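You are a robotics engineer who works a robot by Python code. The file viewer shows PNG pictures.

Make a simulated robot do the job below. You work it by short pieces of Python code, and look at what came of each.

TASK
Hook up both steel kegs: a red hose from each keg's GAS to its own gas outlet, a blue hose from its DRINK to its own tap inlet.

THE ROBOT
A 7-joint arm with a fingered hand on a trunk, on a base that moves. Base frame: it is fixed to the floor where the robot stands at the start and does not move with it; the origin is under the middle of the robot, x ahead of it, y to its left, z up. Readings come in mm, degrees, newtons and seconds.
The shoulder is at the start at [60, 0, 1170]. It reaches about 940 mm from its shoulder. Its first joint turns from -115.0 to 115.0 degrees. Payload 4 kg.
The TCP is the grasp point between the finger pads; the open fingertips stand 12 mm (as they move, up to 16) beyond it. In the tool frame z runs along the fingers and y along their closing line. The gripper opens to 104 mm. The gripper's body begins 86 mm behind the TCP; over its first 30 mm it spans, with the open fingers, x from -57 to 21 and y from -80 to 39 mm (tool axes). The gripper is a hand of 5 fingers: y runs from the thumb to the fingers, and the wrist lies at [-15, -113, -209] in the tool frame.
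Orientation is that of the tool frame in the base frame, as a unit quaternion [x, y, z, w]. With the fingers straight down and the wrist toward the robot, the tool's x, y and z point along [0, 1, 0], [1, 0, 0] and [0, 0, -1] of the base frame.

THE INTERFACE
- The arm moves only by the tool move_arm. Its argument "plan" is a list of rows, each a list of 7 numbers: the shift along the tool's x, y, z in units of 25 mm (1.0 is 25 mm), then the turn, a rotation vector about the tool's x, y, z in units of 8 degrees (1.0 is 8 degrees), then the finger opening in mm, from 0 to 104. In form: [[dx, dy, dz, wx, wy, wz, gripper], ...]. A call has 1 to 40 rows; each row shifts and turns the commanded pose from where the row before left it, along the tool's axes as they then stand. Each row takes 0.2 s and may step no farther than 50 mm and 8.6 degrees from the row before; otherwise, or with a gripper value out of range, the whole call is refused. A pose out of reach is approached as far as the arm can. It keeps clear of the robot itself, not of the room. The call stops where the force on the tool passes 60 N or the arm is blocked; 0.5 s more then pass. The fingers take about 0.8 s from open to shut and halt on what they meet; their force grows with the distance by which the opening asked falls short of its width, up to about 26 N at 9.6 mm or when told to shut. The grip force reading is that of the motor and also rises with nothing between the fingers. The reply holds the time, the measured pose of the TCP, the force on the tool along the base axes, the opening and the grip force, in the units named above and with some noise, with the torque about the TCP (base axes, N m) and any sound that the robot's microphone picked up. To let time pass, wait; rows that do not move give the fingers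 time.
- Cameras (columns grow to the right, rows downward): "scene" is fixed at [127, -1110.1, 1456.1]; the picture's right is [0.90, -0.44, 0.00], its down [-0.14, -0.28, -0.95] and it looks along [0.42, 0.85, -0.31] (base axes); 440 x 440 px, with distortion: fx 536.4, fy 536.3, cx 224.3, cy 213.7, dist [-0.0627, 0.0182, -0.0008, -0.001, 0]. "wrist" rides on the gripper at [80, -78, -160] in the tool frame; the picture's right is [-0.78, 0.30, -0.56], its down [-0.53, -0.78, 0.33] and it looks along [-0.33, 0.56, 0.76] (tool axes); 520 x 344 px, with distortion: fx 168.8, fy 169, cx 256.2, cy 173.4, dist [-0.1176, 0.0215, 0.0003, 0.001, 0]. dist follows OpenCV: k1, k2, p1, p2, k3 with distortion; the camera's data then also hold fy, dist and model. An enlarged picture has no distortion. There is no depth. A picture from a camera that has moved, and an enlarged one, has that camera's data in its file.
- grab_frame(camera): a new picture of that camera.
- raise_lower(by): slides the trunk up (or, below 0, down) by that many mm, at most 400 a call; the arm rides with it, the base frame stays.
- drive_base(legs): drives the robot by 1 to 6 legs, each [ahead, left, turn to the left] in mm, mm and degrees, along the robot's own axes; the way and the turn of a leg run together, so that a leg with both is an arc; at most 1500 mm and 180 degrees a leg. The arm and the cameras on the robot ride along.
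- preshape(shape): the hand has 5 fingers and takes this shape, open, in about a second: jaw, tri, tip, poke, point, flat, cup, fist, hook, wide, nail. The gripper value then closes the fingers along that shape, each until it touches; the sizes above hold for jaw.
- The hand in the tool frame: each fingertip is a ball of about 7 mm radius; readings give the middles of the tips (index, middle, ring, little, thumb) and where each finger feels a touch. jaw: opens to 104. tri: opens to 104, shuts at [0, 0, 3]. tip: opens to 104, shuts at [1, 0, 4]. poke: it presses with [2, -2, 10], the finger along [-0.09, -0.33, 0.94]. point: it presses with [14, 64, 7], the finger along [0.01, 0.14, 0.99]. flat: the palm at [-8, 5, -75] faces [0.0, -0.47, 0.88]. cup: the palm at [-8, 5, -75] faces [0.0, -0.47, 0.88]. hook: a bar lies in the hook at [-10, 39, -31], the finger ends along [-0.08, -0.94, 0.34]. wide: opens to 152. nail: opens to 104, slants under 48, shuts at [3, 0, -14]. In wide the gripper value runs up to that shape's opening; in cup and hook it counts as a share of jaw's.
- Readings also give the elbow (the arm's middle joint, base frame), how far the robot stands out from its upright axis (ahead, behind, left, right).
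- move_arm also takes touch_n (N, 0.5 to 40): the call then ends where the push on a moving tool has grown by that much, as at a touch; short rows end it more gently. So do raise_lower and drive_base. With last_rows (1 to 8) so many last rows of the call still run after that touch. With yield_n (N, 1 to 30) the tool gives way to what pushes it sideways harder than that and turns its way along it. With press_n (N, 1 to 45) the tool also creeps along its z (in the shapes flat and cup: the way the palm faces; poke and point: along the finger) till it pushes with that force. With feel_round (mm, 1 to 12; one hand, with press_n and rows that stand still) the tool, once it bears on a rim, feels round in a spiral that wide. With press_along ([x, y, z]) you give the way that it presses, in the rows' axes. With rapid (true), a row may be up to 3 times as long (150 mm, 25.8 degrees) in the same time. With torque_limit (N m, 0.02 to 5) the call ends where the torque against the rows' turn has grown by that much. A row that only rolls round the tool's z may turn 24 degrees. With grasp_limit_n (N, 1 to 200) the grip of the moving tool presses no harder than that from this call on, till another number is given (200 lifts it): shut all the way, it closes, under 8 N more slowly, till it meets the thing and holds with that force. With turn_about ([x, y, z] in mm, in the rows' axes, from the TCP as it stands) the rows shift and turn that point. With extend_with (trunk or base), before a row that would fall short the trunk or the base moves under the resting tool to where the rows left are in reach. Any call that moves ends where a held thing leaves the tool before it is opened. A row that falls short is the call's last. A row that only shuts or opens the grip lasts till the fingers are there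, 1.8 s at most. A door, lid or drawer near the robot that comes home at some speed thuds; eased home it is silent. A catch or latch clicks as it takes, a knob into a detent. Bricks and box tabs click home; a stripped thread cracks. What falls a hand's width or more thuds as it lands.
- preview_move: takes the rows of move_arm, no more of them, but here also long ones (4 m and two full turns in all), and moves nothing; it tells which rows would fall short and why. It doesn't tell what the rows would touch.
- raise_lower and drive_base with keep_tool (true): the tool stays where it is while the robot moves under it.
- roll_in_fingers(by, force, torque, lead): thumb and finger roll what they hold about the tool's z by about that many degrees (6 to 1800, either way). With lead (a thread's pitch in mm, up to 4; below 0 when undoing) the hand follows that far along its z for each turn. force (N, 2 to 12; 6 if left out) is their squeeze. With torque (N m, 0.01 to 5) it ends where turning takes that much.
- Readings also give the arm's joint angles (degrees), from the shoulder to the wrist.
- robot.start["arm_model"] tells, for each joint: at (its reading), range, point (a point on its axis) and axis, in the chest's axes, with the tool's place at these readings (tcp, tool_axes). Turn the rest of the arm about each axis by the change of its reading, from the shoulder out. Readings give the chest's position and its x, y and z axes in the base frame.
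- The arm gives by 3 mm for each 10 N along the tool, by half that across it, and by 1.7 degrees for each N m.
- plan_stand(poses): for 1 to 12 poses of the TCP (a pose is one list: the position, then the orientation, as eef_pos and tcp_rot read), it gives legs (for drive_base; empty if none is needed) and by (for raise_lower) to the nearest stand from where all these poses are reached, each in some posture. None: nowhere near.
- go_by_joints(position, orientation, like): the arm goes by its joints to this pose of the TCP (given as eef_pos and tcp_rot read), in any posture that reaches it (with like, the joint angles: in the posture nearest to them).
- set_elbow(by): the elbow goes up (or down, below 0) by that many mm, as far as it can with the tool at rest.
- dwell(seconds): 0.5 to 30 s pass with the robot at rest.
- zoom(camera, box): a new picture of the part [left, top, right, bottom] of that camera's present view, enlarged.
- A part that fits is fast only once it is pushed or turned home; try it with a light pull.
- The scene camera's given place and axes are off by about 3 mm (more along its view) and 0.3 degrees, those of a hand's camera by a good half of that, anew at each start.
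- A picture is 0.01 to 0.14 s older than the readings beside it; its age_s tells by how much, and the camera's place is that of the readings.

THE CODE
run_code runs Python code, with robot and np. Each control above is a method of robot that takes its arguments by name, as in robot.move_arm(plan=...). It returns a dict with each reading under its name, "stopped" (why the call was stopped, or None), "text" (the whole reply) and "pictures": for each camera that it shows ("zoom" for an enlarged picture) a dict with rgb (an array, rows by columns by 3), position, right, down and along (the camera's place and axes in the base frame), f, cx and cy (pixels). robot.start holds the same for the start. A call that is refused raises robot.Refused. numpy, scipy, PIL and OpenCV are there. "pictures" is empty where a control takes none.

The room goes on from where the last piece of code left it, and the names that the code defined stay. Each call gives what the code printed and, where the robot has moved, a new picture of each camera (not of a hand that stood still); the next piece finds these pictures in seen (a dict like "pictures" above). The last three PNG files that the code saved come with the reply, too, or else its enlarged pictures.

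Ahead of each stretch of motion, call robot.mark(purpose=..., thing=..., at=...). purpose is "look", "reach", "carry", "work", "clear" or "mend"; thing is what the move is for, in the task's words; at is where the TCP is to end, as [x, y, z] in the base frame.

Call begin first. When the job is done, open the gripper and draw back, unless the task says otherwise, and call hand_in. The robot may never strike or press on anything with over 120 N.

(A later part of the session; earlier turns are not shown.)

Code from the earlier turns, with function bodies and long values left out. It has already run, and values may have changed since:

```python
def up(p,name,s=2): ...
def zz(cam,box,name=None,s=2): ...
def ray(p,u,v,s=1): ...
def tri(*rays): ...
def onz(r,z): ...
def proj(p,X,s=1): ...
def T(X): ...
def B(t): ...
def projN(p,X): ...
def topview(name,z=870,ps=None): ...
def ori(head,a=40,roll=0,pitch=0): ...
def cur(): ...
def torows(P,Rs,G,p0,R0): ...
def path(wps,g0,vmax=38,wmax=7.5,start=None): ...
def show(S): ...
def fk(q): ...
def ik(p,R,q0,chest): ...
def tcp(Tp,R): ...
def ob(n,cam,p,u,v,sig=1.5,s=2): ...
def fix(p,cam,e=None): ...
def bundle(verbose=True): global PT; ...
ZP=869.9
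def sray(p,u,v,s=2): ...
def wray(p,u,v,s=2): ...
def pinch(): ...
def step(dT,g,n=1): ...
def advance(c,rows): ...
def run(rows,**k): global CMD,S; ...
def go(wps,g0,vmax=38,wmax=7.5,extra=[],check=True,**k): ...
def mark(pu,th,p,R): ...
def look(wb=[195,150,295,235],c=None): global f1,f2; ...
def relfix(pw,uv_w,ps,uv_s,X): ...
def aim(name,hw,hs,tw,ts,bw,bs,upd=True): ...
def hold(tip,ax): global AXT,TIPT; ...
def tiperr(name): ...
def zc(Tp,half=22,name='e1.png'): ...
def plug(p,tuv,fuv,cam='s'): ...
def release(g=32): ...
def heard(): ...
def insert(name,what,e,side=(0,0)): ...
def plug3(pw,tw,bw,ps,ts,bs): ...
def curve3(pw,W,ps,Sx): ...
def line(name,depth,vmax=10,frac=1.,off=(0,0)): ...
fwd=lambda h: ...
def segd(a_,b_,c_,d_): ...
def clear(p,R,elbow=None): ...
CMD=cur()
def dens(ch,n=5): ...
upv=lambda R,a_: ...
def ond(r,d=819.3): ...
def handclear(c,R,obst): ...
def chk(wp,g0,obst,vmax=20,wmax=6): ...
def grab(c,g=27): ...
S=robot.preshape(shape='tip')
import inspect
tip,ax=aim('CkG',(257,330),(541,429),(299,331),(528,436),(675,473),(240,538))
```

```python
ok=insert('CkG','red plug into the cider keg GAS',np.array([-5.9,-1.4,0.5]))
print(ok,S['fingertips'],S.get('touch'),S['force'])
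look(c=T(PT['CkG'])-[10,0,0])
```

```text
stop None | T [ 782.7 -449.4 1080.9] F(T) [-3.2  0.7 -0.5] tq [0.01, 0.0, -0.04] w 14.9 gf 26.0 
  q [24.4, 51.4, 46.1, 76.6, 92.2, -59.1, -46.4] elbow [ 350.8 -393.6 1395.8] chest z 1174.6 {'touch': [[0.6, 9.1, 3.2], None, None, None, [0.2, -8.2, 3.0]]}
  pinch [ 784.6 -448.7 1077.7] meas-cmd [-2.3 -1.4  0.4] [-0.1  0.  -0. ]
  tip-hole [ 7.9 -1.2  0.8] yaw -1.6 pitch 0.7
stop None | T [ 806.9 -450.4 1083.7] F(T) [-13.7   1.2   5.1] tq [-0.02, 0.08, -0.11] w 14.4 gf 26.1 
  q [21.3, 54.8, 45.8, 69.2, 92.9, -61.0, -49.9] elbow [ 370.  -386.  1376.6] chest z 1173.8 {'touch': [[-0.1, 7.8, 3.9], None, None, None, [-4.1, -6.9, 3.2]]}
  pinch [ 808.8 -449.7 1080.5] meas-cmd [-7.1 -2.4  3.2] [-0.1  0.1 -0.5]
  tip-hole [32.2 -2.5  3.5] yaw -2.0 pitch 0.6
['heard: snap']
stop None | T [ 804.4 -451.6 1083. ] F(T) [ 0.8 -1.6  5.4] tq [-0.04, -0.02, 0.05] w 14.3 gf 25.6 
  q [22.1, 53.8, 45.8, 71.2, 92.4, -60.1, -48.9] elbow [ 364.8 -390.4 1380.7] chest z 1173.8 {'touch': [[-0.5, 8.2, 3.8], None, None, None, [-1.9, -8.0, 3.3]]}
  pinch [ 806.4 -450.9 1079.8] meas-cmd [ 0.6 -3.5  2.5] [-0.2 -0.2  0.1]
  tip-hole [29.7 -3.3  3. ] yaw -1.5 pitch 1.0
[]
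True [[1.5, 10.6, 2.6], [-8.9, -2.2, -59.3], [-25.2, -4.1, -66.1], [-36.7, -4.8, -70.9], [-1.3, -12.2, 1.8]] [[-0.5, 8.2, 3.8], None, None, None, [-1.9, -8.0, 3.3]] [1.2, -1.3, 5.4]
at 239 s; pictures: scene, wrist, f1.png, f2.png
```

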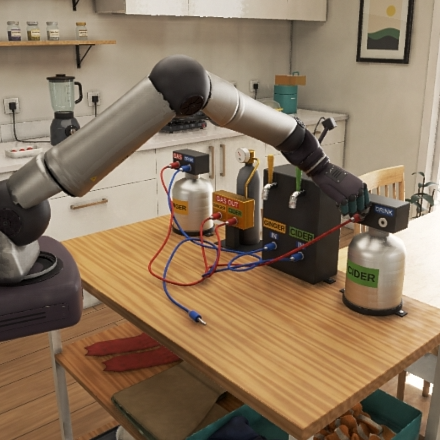

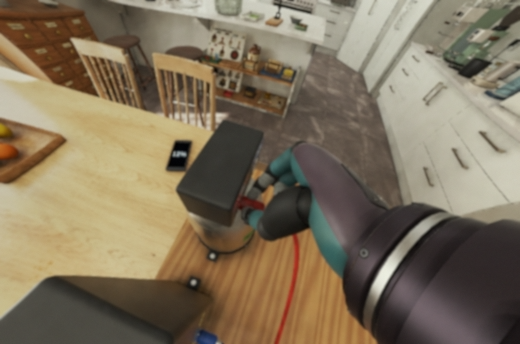

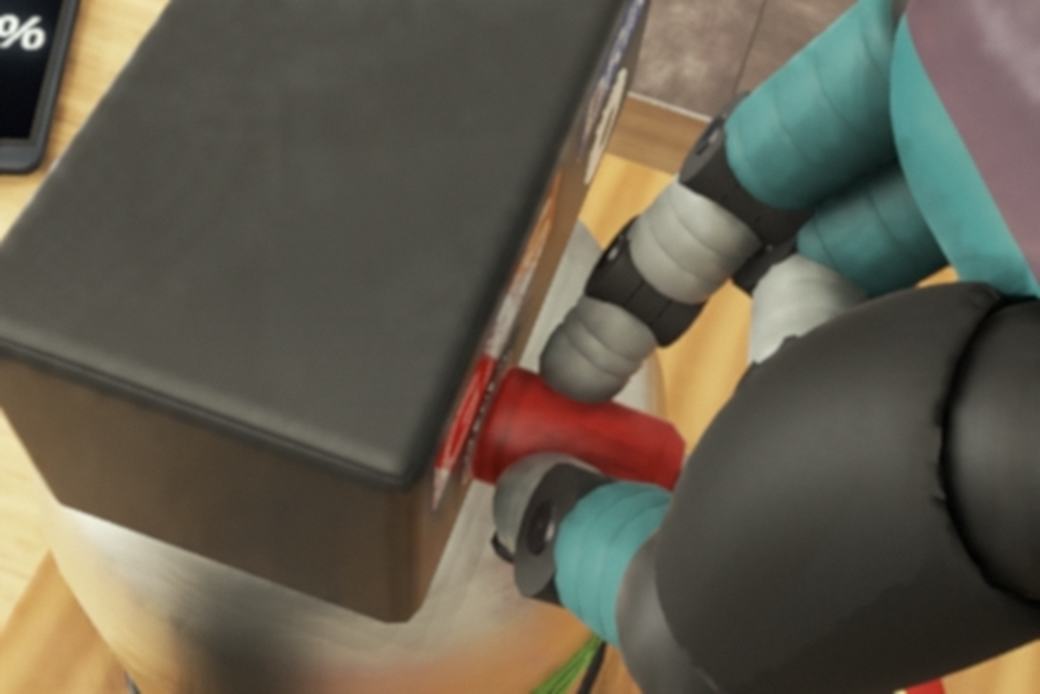

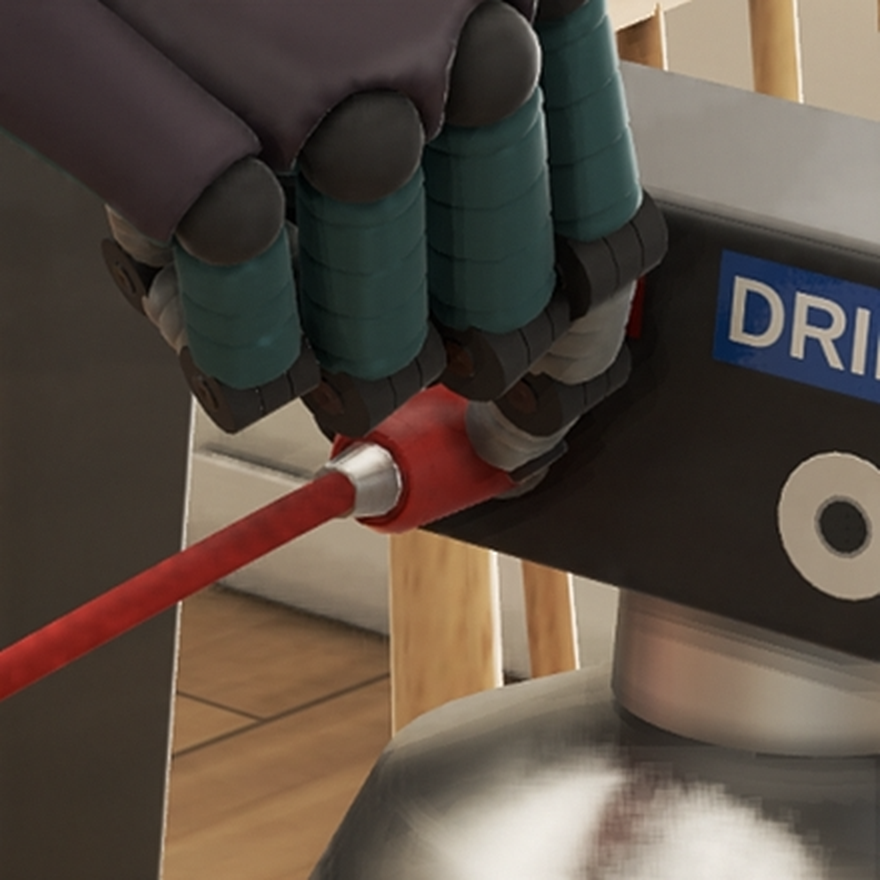

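```python
mark('work','light pull on the plug',T(PT['CkG'])-[13,0,0],CMD[1])
run(step([-3.2,0,0],0,2)+[[0,0,0,0,0,0,0]]*2);print(heard(),S['text'].split('\n')[3:6])
look(c=T(PT['CkG'])-[10,0,0])
e1=zc(np.array([491,-267,870.]),22,'e1.png')
```

```text
stop None | T [ 803.  -450.2 1083. ] F(T) [ 6.6 -1.5  5.3] tq [-0.05, -0.04, 0.08] w 13.8 gf 25.9 
  q [22.4, 53.4, 45.8, 71.9, 92.2, -59.7, -48.4] elbow [ 365.2 -387.5 1381.3] chest z 1174.6 {'touch': [[0.2, 8.2, 3.5], None, None, None, [0.0, -6.7, 3.7]]}
  pinch [ 805.  -449.5 1079.8] meas-cmd [ 2.4 -2.1  2.5] [-0.3 -0.3  0.2]
[] ['force: [6.8, 0.3, 5.3]', 'mean force: [6.96, -0.75, 4.65]', 'torque: [-0.05, -0.04, 0.08]']
at 240 s; pictures: scene, wrist, f1.png, f2.png, e1.png
```

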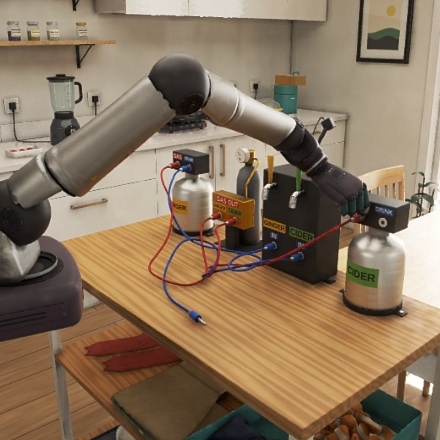

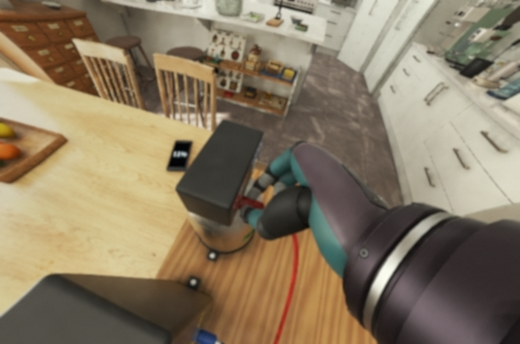

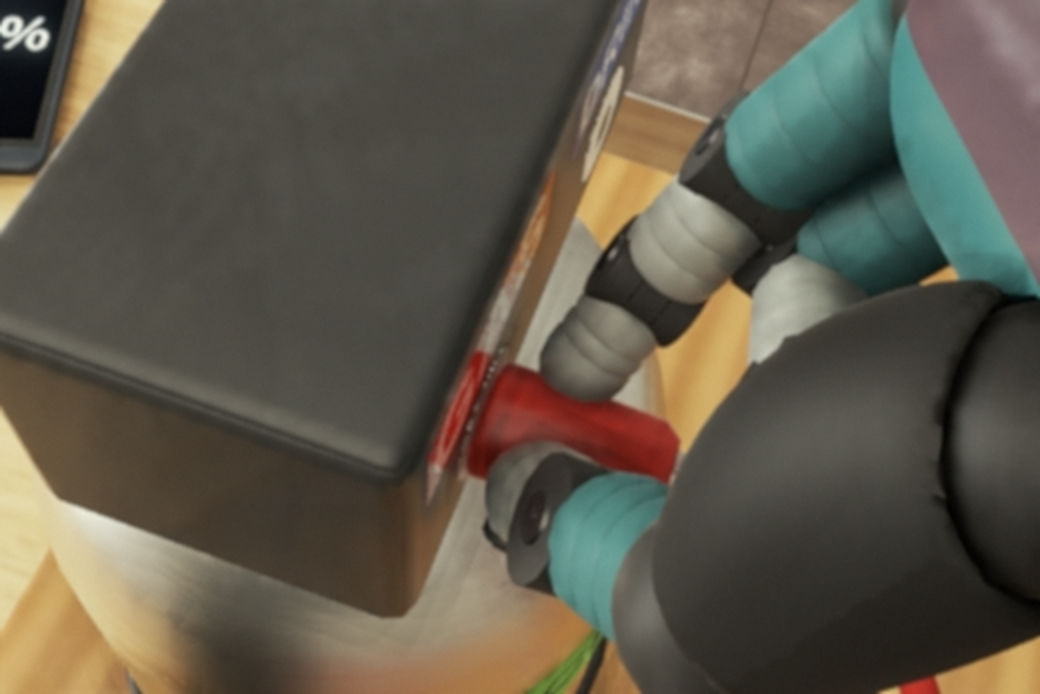

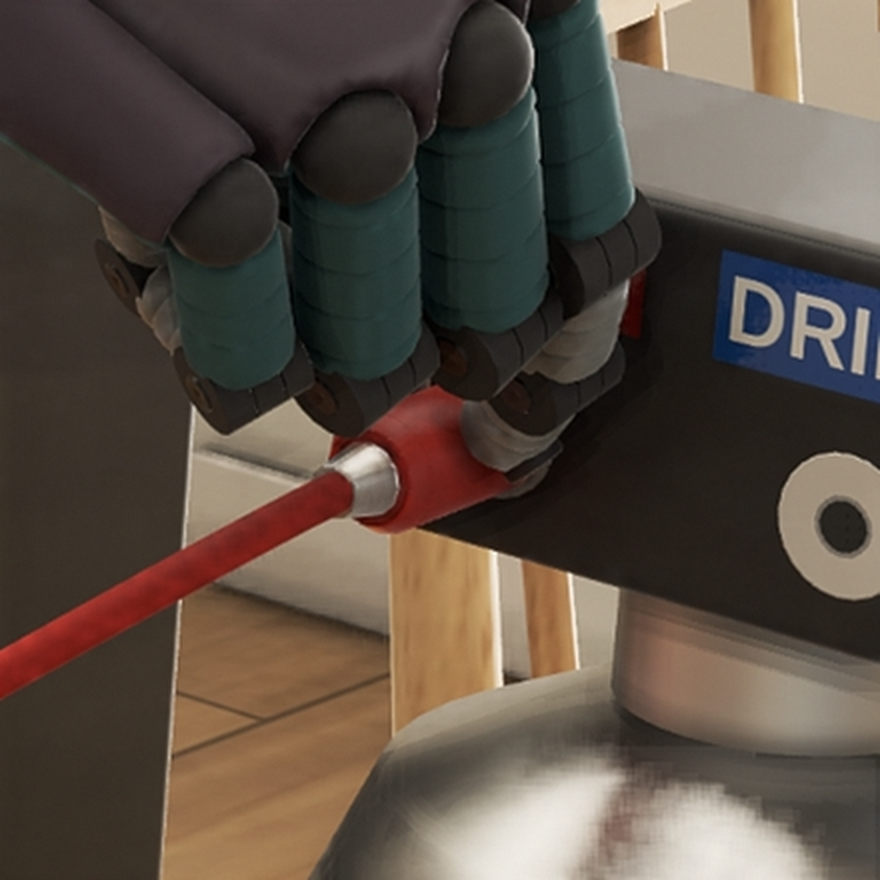

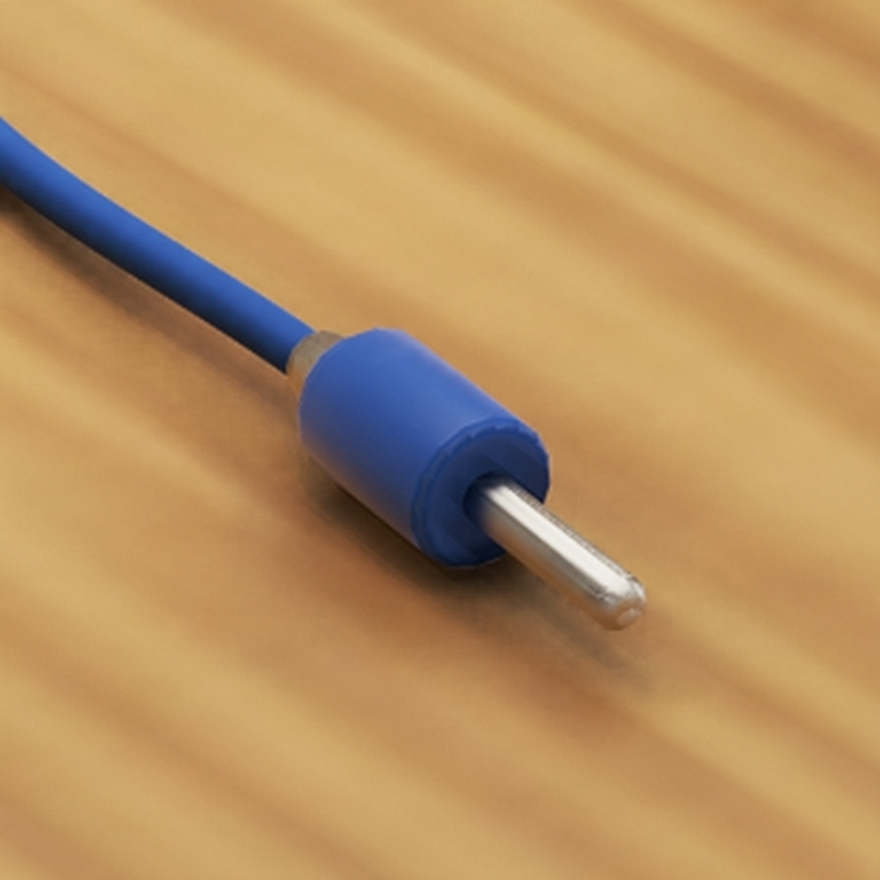

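```python
c,hd=plug(e1,(618,600),(312,362))
z1=zz('scene',[140,190,300,350],'z1.png')
z2=zz('scene',[165,220,245,300],'z2.png')
z3=zz('scene',[195,225,305,305],'z3.png')
```

```text
len 64.4 head -97.1 [ 487.8 -266.   869.9]
at 240 s; pictures: z1.png, z2.png, z3.png
```

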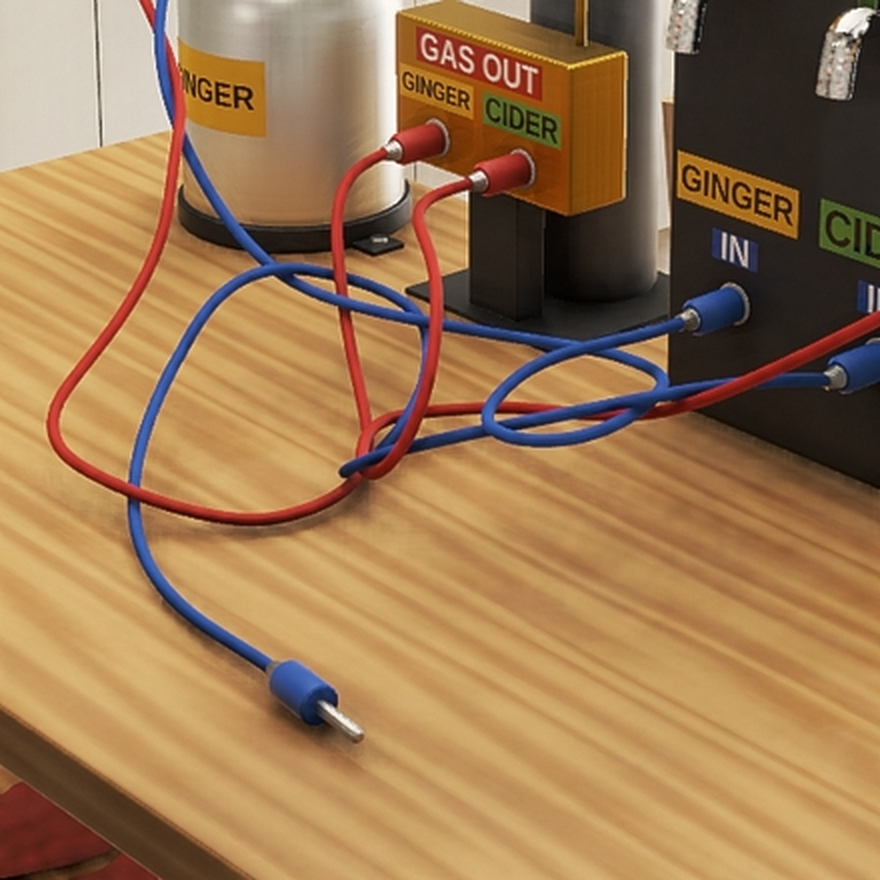

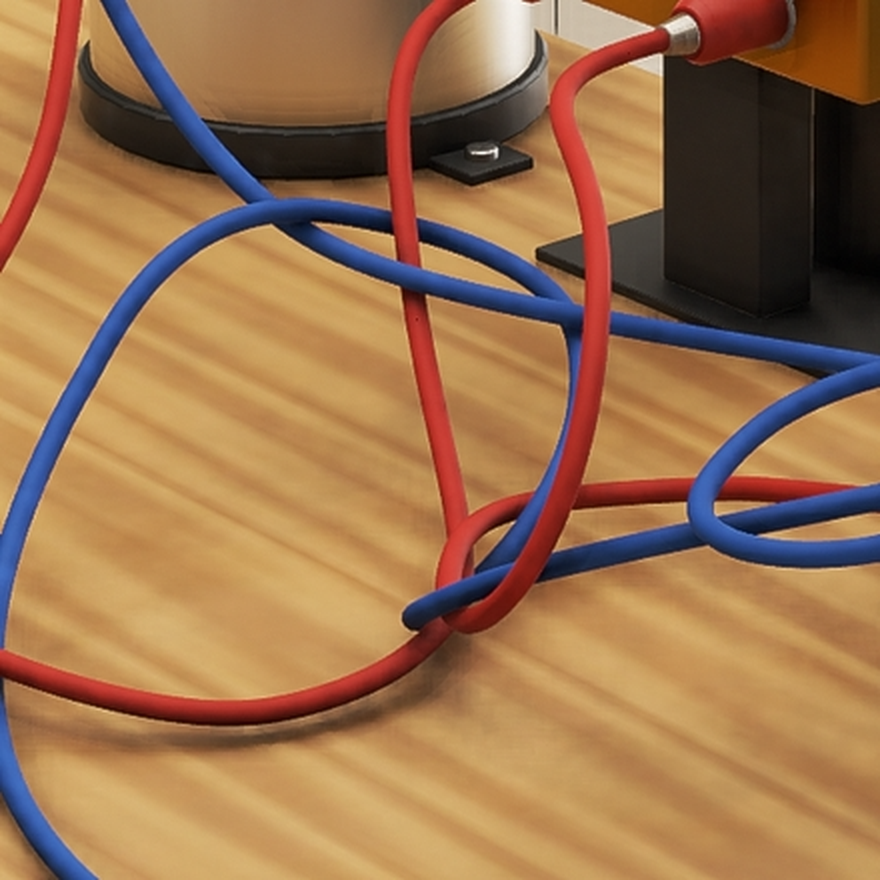

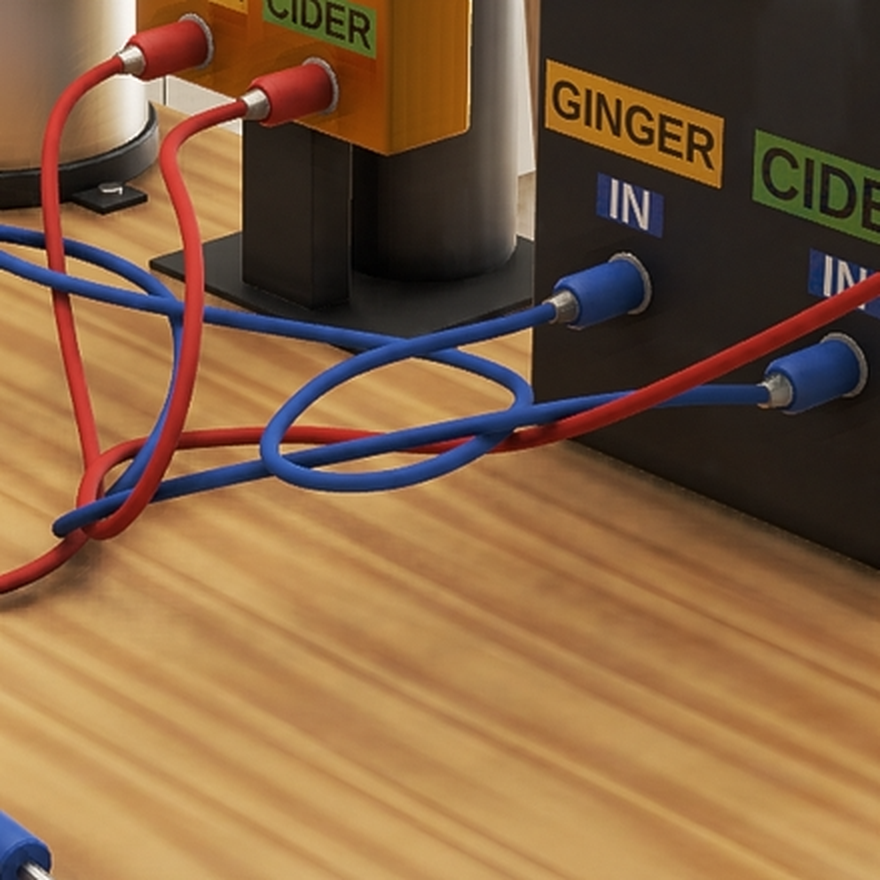

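```python
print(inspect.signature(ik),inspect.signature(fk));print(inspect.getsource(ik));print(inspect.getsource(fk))
print([j['range'] for j in robot.start['arm_model']['joints']] if 'joints' in robot.start['arm_model'] else robot.start['arm_model'])
p=pinch();R=CMD[1]
Rg=ori(hd,38)
wps=[(p+[-22,0,36],R,32),(np.array([660,-420,1120.]),ori(-30,38),32),(np.array([520,-290,1000.]),ori(-85,38),32),(c+[0,0,45],Rg,32),(c+[0,0,0],Rg,32)]
rows=path([(tcp(p_,R_),R_,g) for p_,R_,g in wps],32,38,7.5,start=CMD)
print(len(rows));print(robot.preview_move(plan=rows)['text'])
```

```text
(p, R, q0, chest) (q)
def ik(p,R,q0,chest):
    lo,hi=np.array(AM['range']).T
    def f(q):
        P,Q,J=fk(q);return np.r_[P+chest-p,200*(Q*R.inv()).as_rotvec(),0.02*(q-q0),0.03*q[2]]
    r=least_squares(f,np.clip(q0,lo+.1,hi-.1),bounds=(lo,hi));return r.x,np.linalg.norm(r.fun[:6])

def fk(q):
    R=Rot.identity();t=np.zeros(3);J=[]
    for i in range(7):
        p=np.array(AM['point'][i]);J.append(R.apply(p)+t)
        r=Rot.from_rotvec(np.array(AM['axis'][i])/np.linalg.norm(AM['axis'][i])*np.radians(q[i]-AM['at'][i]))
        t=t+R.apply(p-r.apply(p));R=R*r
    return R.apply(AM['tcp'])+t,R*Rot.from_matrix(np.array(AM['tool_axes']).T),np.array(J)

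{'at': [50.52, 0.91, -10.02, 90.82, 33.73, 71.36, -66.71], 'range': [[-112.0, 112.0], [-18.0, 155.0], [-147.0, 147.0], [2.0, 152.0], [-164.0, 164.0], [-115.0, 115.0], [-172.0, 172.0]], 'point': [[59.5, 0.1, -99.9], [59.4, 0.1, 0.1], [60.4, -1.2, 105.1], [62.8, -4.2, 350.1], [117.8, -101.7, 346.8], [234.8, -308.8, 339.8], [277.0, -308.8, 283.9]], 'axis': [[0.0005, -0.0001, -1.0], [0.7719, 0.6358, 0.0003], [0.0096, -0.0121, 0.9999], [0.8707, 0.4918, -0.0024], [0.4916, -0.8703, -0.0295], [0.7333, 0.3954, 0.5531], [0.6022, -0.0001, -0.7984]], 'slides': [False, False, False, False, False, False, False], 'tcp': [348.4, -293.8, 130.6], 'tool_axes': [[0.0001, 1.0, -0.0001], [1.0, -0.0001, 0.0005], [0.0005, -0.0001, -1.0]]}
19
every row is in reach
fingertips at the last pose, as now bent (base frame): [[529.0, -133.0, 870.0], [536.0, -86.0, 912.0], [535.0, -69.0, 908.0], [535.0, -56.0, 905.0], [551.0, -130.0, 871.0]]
at 240 s; pictures: scene, wrist
```

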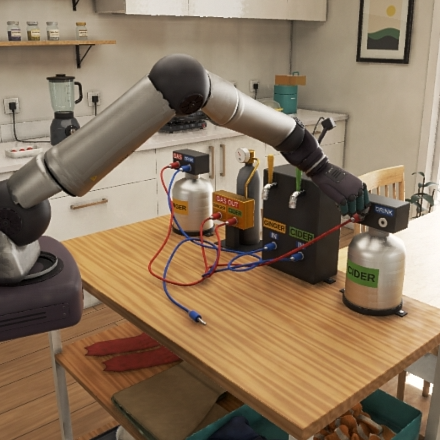

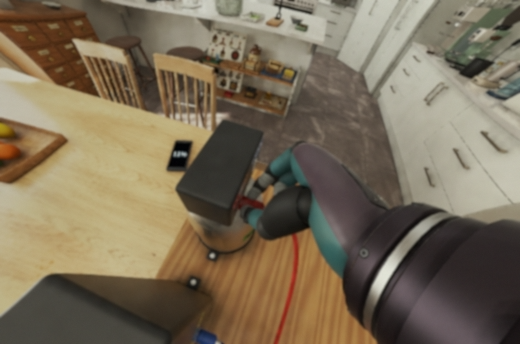

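```python
def scan(wps,vmax=38,wmax=7.5,start=None,q=None,every=2):
    st=start or CMD
    rows=path([(tcp(p_,R_),R_,g) for p_,R_,g in wps],32,vmax,wmax,start=st)
    q=np.array(S['joint angles']) if q is None else q;ch=np.array(S['chest position'])
    for i in range(1,len(rows)+1):
        P,Q=advance(st,rows[:i]);q,e=ik(P,Q,q,ch);el=T(fk(q)[2][3]+ch)
        if i%every==0 or i==len(rows): print(i,T(P),np.round(q),round(e,1),{k:v for k,v in clear(P,Q,el).items() if v[1]<90})
    return (P,Q),q,rows
st,q,rows1=scan(wps)
sock=T(PT['CkD'])
wp2=[(c+[0,-15,18],ori(-95,38),0),(np.array([520,-450,900.]),ori(-88,38),0),(np.array([590,-640,960.]),ori(-88,38),0),(np.array([660,-600,1050.]),ori(-55,38),0),(sock-[95,6,0],ori(-6,38,0,-6),0),(sock-[12,0,0],ori(0,38,0,-10),0)]
st2,q2,rows2=scan(wp2,start=st,q=q)
print(len(rows1),len(rows2))
if len(rows1)+len(rows2)<=40: print(robot.preview_move(plan=rows1+rows2)['text'])
else:
    a=path([(tcp(p_,R_),R_,g) for p_,R_,g in wps+wp2],32,49,8.3,start=CMD);print(len(a));print(robot.preview_move(plan=a)['text'] if len(a)<=40 else '')
```

```text
2 [ 781.  -450.2 1119. ] [  4.  40.  11.  76. 121. -45. -57.] 0.0 {'back': ('head', 89)}
4 [ 729.1 -437.9 1121.8] [ -6.  34.   1.  86. 120. -49. -37.] 0.0 {}
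6 [ 668.6 -422.3 1122.8] [-11.  29.  -1.  96. 119. -57. -18.] 0.0 {}
8 [ 622.2 -401.7 1115.6] [-15.  29.  -0.  98. 124. -69.  -7.] 0.0 {}
10 [ 583.6 -364.3 1089.4] [-20.  33.   0.  97. 132. -79.   6.] 0.0 {}
12 [ 550.7 -322.6 1050.6] [-23.  39.   0.  95. 143. -85.  18.] 0.0 {}
14 [ 521.2 -289.4 1006.2] [-25.  45.   0.  92. 153. -88.  30.] 0.0 {}
16 [ 491.6 -266.6  944.6] [-25.  53.   0.  92. 161. -84.  38.] 0.0 {}
18 [ 487.4 -263.5  885. ] [-25.  61.   0.  89. 163. -79.  41.] 0.0 {}
19 [ 487.4 -263.5  872.7] [-25.  63.   0.  88. 163. -79.  42.] 0.0 {}
2 [ 488.4 -295.7  893.6] [-23.  59.  -1.  91. 159. -78.  38.] 0.0 {}
4 [ 500.6 -369.6  898.2] [-15.  59.  -2.  91. 151. -75.  32.] 0.0 {}
6 [ 519.  -446.8  902.7] [ -7.  60.  -2.  88. 143. -74.  26.] 0.0 {}
8 [ 540.1 -528.8  916.9] [  2.  62.  -1.  79. 138. -76.  17.] 0.0 {}
10 [ 565.5 -606.8  940.1] [  9.  65.  -1.  65. 135. -80.   7.] 0.0 {}
12 [ 594.6 -638.4  968.3] [ 11.  67.  -0.  56. 133. -83.  -0.] 0.0 {'wrist': ('head', 76), 'fore': ('head', 76)}
14 [ 627.7 -624.9 1014.7] [  8.  58.   0.  64. 127. -76.  -7.] 0.0 {}
16 [ 656.8 -599.6 1051.9] [  6.  51.   1.  72. 122. -68. -13.] 0.0 {}
18 [ 675.5 -575.3 1065. ] [  5.  45.   1.  79. 118. -58. -19.] 0.0 {}
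20 [ 690.7 -548.1 1074.5] [  4.  40.   1.  86. 115. -47. -27.] 0.0 {}
22 [ 709.6 -523.  1079.5] [  5.  37.   1.  89. 113. -37. -37.] 0.0 {}
24 [ 757.6 -509.1 1080.1] [  5.  42.   3.  80. 121. -35. -53.] 0.0 {}
26 [ 802.9 -509.1 1080.1] [  4.  48.   2.  68. 129. -39. -64.] 0.0 {'back': ('head', 54)}
19 26
44
at 240 s; pictures: none, as the robot has not moved
```

```python
p,R=release(32)
mark('reach','blue hose plug for the cider keg DRINK',c,Rg)
wps=[(p+[-22,0,38],R,32),(np.array([660,-420,1125.]),ori(-30,38),32),(np.array([520,-290,1000.]),ori(-85,38),34),(c+[0,0,24],Rg,34)]
go(wps,32,vmax=38,wmax=7.5)
f1=zz('wrist',[185,150,295,245],'f1.png')
e1=zc(c,26,'e1.png')
e2=zc(T(PT['CkG']),22,'e2.png')
```

```text
stop None | T [ 803.5 -450.6 1088.1] F(T) [-0.6  0.4 -0.7] tq [-0.01, 0.01, 0.01] w 30.1 gf 0.0 
  q [22.4, 53.2, 46.0, 71.6, 92.4, -59.9, -48.9] elbow [ 363.8 -389.  1384. ] chest z 1173.4 {}
  pinch [ 805.4 -449.9 1084.9] meas-cmd [ 2.8 -2.5  7.6] [-0.4 -0.6  0.3]
stop None | T [ 487.6 -264.4  896.6] F(T) [ 0.4  1.1 -1. ] tq [0.0, -0.03, 0.01] w 32.2 gf 0.0 
  q [0.2, 66.8, 35.4, 88.9, 137.1, -92.5, 61.0] elbow [ 447.4 -303.6 1314.1] chest z 1173.3 {}
  pinch [ 488.  -266.9  893.8] meas-cmd [ 0.2 -0.9 -0.1] [-0.2 -0.  -0.1]
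at 246 s; pictures: scene, wrist, f1.png, e1.png, e2.png
```

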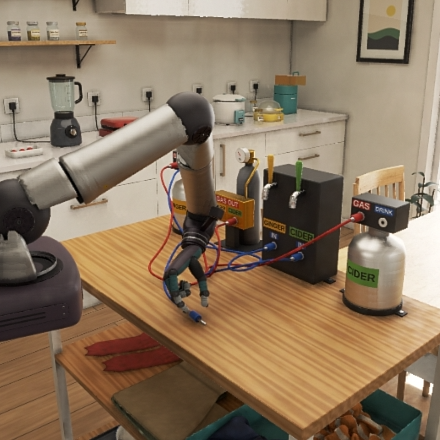

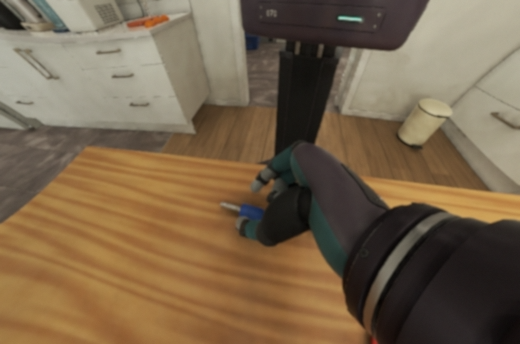

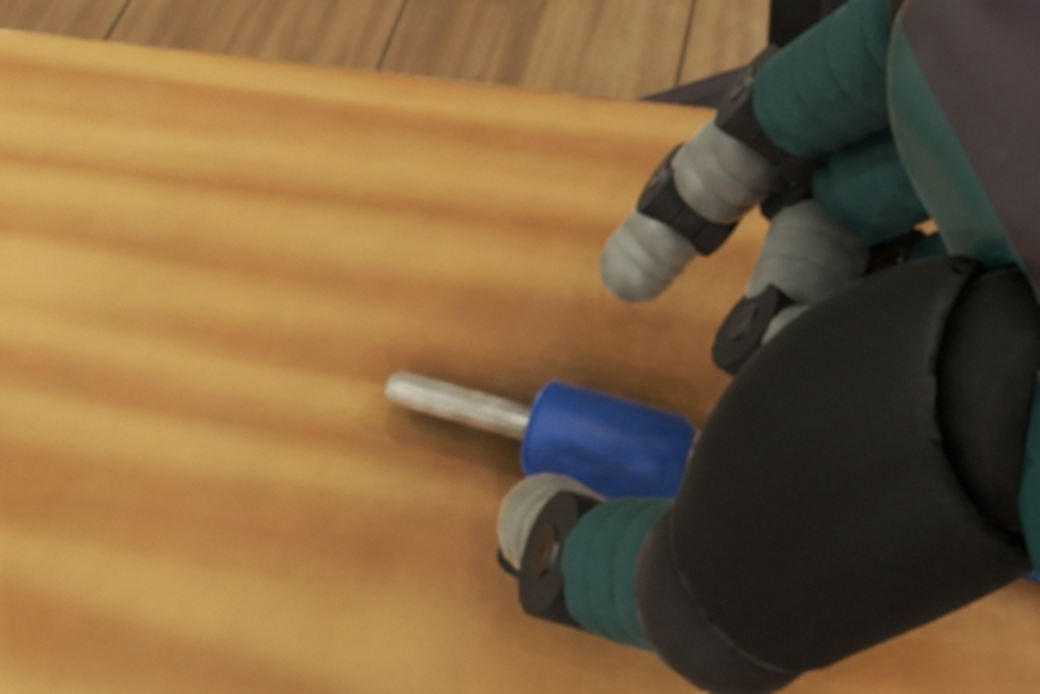

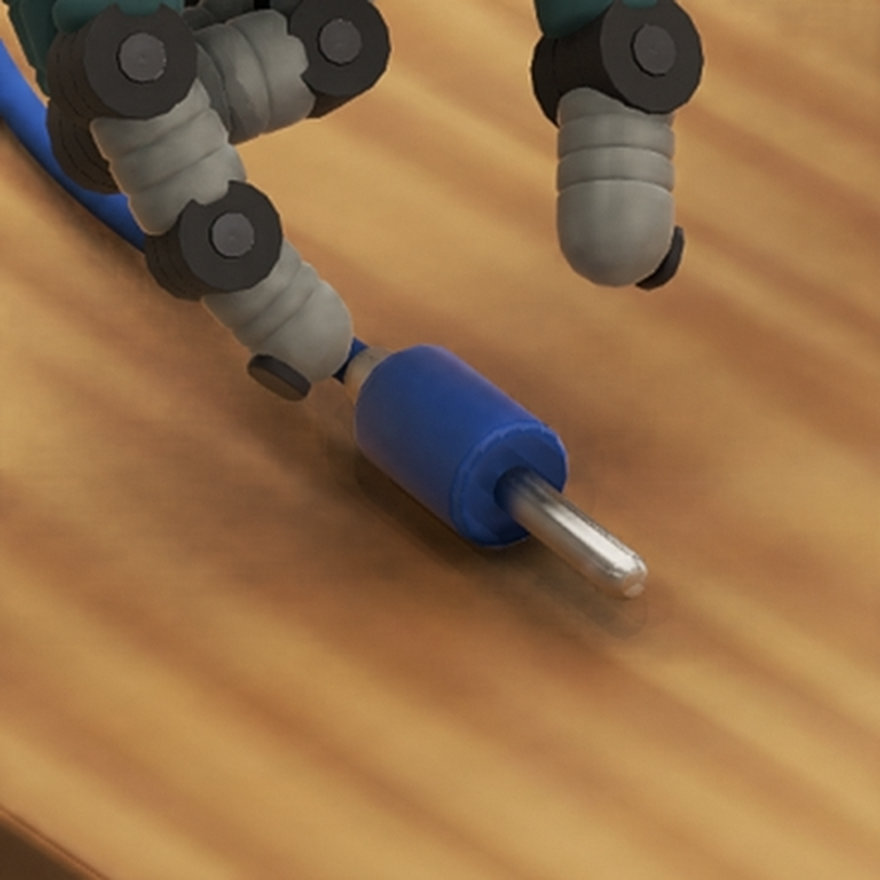

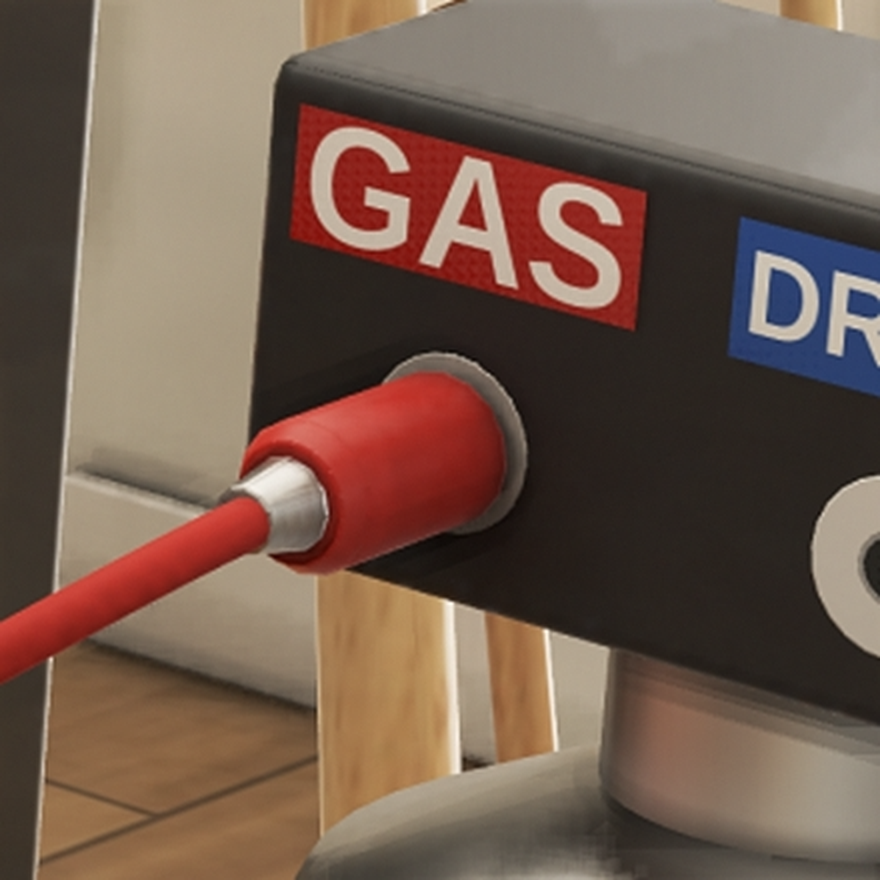

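```python
c2,hd2=plug(e1,(622,572),(366,372))
t3,e=tri(wray(f1,402,388),sray(e1,622,572));print(T(t3),e)
for uv in [(402,388),(530,423),(612,445)]: print(T(onz(wray(f1,*uv),ZP)))
# fingertip check in the scene picture
p,R=cur()
for k,uv in ((0,(305,335)),(4,(616,230))):
    X=p+R.apply(S['fingertips'][k]);o,d=sray(e1,*uv);v=X-o;print(k,T(X),T(v-d*(v@d)/(d@d)))
```

```text
len 63.9 head -97.2 [ 488.  -265.6  869.9]
[ 482.7 -306.6  870.2] [0.2, 0.2]
[ 482.7 -306.8  869.9]
[ 485.9 -281.4  869.9]
[ 487.7 -265.8  869.9]
0 [ 463.5 -263.7  893.5] [-1.   0.7 -0. ]
4 [ 512.4 -269.7  894.4] [ 0.3 -0.1  0.2]
at 246 s; pictures: none, as the robot has not moved
```

```python
c=np.array([487.8,-265.6,869.9])
d=c+[0,0,-0.6]-pinch();print(d)
rows=step(d*0.35,32)+step(d*0.35,31)+step(d*0.2,30)+step(d*0.1,28)
run(rows);print(S['text'].split('\n')[3:5])
f1=zz('wrist',[195,150,295,235],'f1.png')
e1=zc(c,26,'e1.png')
```

```text
[ -0.2   1.3 -24.5]
stop None | T [ 487.9 -262.5  873. ] F(T) [0.3 0.7 1.6] tq [-0.02, -0.01, 0.0] w 27.0 gf 0.1 
  q [-0.6, 69.8, 34.4, 87.6, 136.1, -90.7, 61.5] elbow [ 459.1 -302.4 1293.4] chest z 1173.3 {'touch': [None, None, None, None, [-6.1, -24.0, 12.3]]}
  pinch [ 488.3 -265.   870.2] meas-cmd [ 0.7 -0.4  0.8] [-0.2 -0.1 -0.1]
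['force: [0.1, 0.8, 1.6]', 'torque: [-0.02, -0.01, 0.0]']
at 248 s; pictures: scene, wrist, f1.png, e1.png
```

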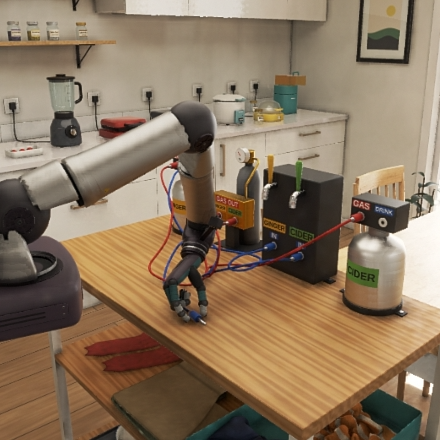

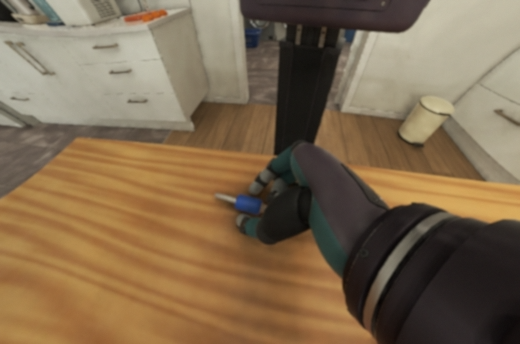

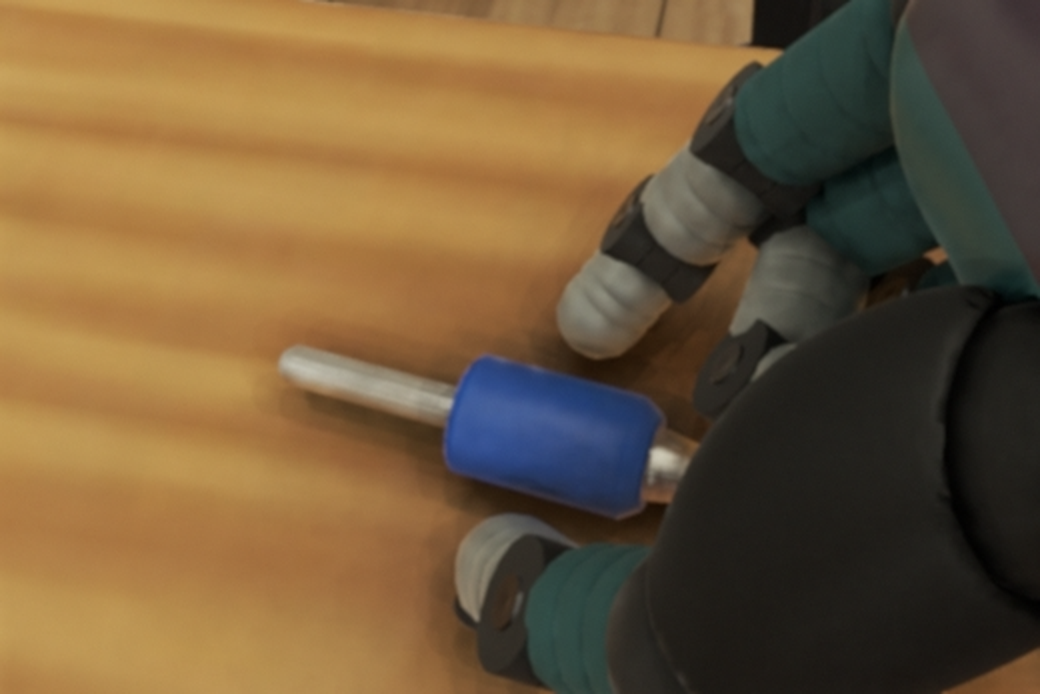

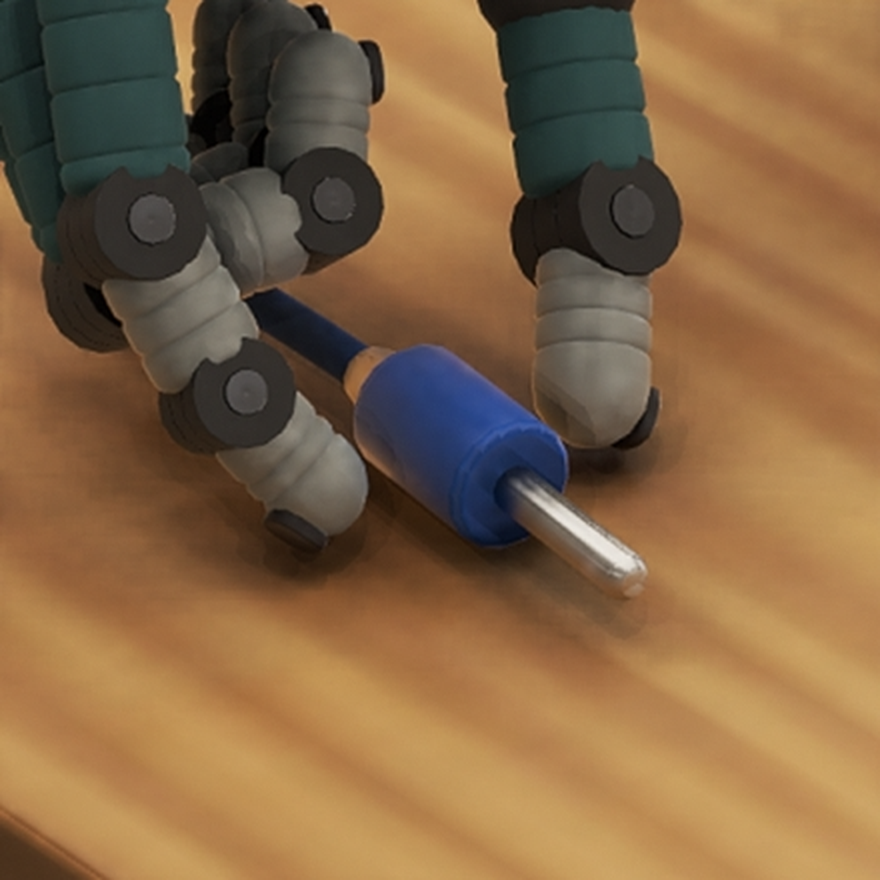

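```python
rows=step([-0.3,-0.3,-0.2],24)+step([0,-0.3,-0.4],20)+[[0,0,0,0,0,0,15],[0,0,0,0,0,0,0],[0,0,0,0,0,0,0]]
run(rows,grasp_limit_n=200)
print(S['text'].split('\n')[3:11])
f1=zz('wrist',[195,150,295,235],'f1.png')
e1=zc(c,26,'e1.png')
```

```text
stop None | T [ 487.8 -263.1  871.2] F(T) [ 0.9 -0.2  2.8] tq [0.0, 0.0, 0.02] w 18.0 gf 26.0 
  q [-0.5, 69.9, 34.3, 87.5, 136.0, -90.6, 61.4] elbow [ 456.2 -297.9 1292.4] chest z 1173.3 {'touch': [[0.8, 9.0, 2.4], None, None, None, [0.2, -8.9, 2.2]]}
  pinch [ 488.2 -265.6  868.4] meas-cmd [ 0.9 -0.4 -0.4] [-0.2 -0.1 -0.1]
['force: [0.9, 0.0, 2.8]', 'mean force: [0.14, 0.58, 2.7]', 'torque: [0.0, 0.0, 0.02]', 'gripper_width: 18.0', 'gripper_force: 26.0', 'shape: tip', 'fingertips: [[0.7, 12.4, 2.1], [-7.7, -3.0, -58.4], [-25.0, -5.7, -65.1], [-36.2, -6.5, -70.1], [0.4, -12.9, 0.9]]', 'touch: [[0.8, 9.0, 2.4], -, -, -, [0.2, -8.9, 2.2]]']
at 250 s; pictures: scene, wrist, f1.png, e1.png
```

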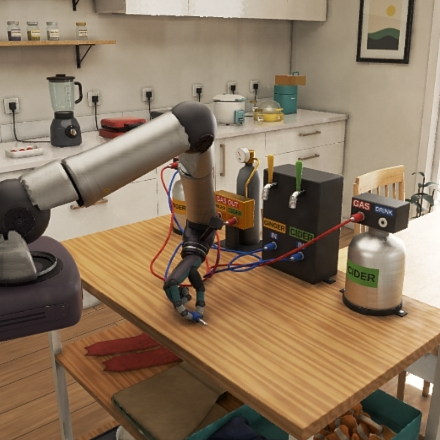

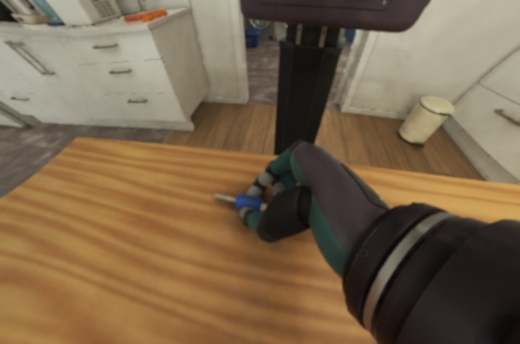

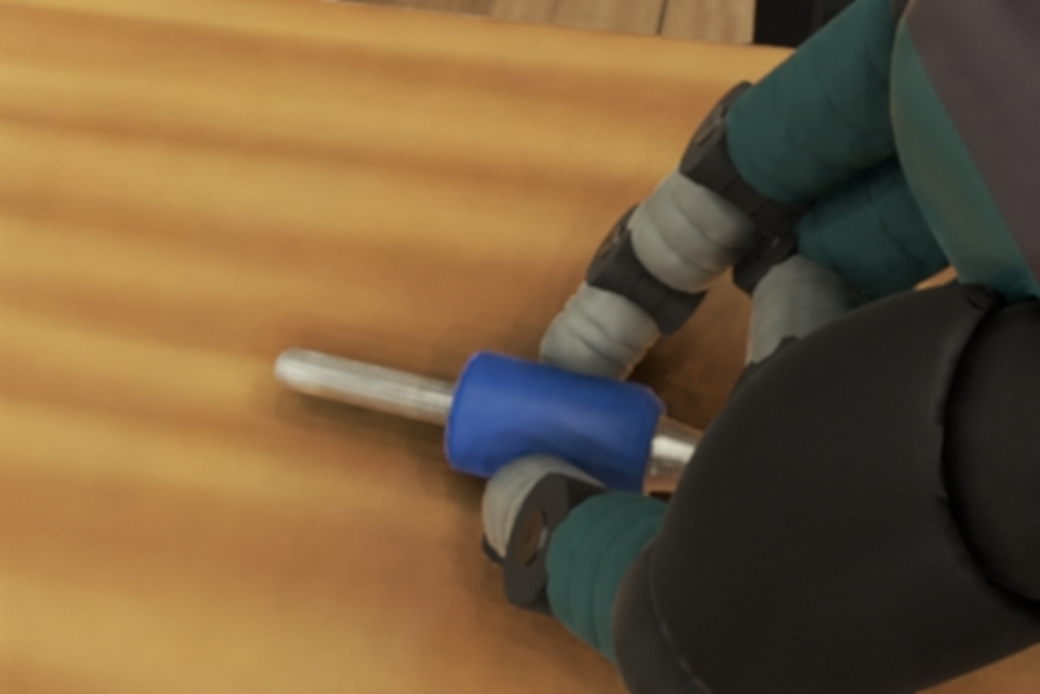

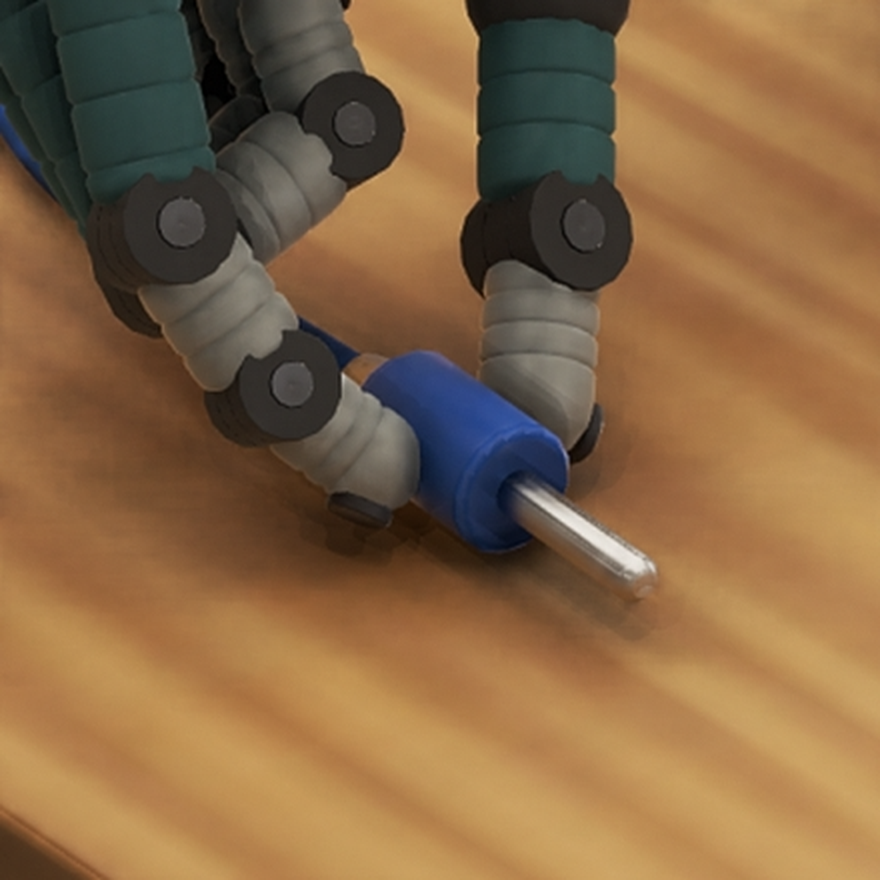

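```python
sock=T(PT['CkD'])
mark('carry','blue hose plug to the cider keg DRINK',sock-[60,0,0],ori(0,38,0,-6))
p0=pinch()
go([(p0+[-1,-6,14],ori(-97,38),0),(np.array([492,-350,895.]),ori(-94,38),0),(np.array([515,-470,905.]),ori(-90,38),0)],0,vmax=15,wmax=3.5,extra=[[0,0,0,0,0,0,0]]*2)
print(S['fingertips'],S.get('touch'),S['text'].split('\n')[3:5])
f1=zz('wrist',[195,150,295,235],'f1.png')
z1=zz('scene',[140,190,300,350],'z1.png')
topview('top.png')
```

```text
stop None | T [ 514.6 -470.   906.2] F(T) [ 1.   2.3 -0.5] tq [0.03, -0.01, -0.03] w 15.4 gf 12.2 
  q [16.8, 63.6, 27.7, 86.2, 120.7, -88.7, 36.7] elbow [ 404.2 -384.6 1332.2] chest z 1173.9 {'touch': [[-0.3, 9.3, 5.0], None, None, None, [0.5, -8.2, 4.5]]}
  pinch [ 515.3 -472.4  903.4] meas-cmd [ 0.3 -2.4 -1.6] [-0.2  0.1 -0.1]
[[0.7, 12.4, 2.1], [-7.7, -2.0, -59.3], [-25.4, -4.2, -66.0], [-37.9, -4.4, -71.1], [1.4, -12.8, 2.7]] [[-0.3, 9.3, 5.0], None, None, None, [0.5, -8.2, 4.5]] ['force: [0.4, 2.5, -0.5]', 'mean force: [0.59, 1.37, -0.1]']
at 254 s; pictures: scene, wrist, f1.png, z1.png, top.png
```

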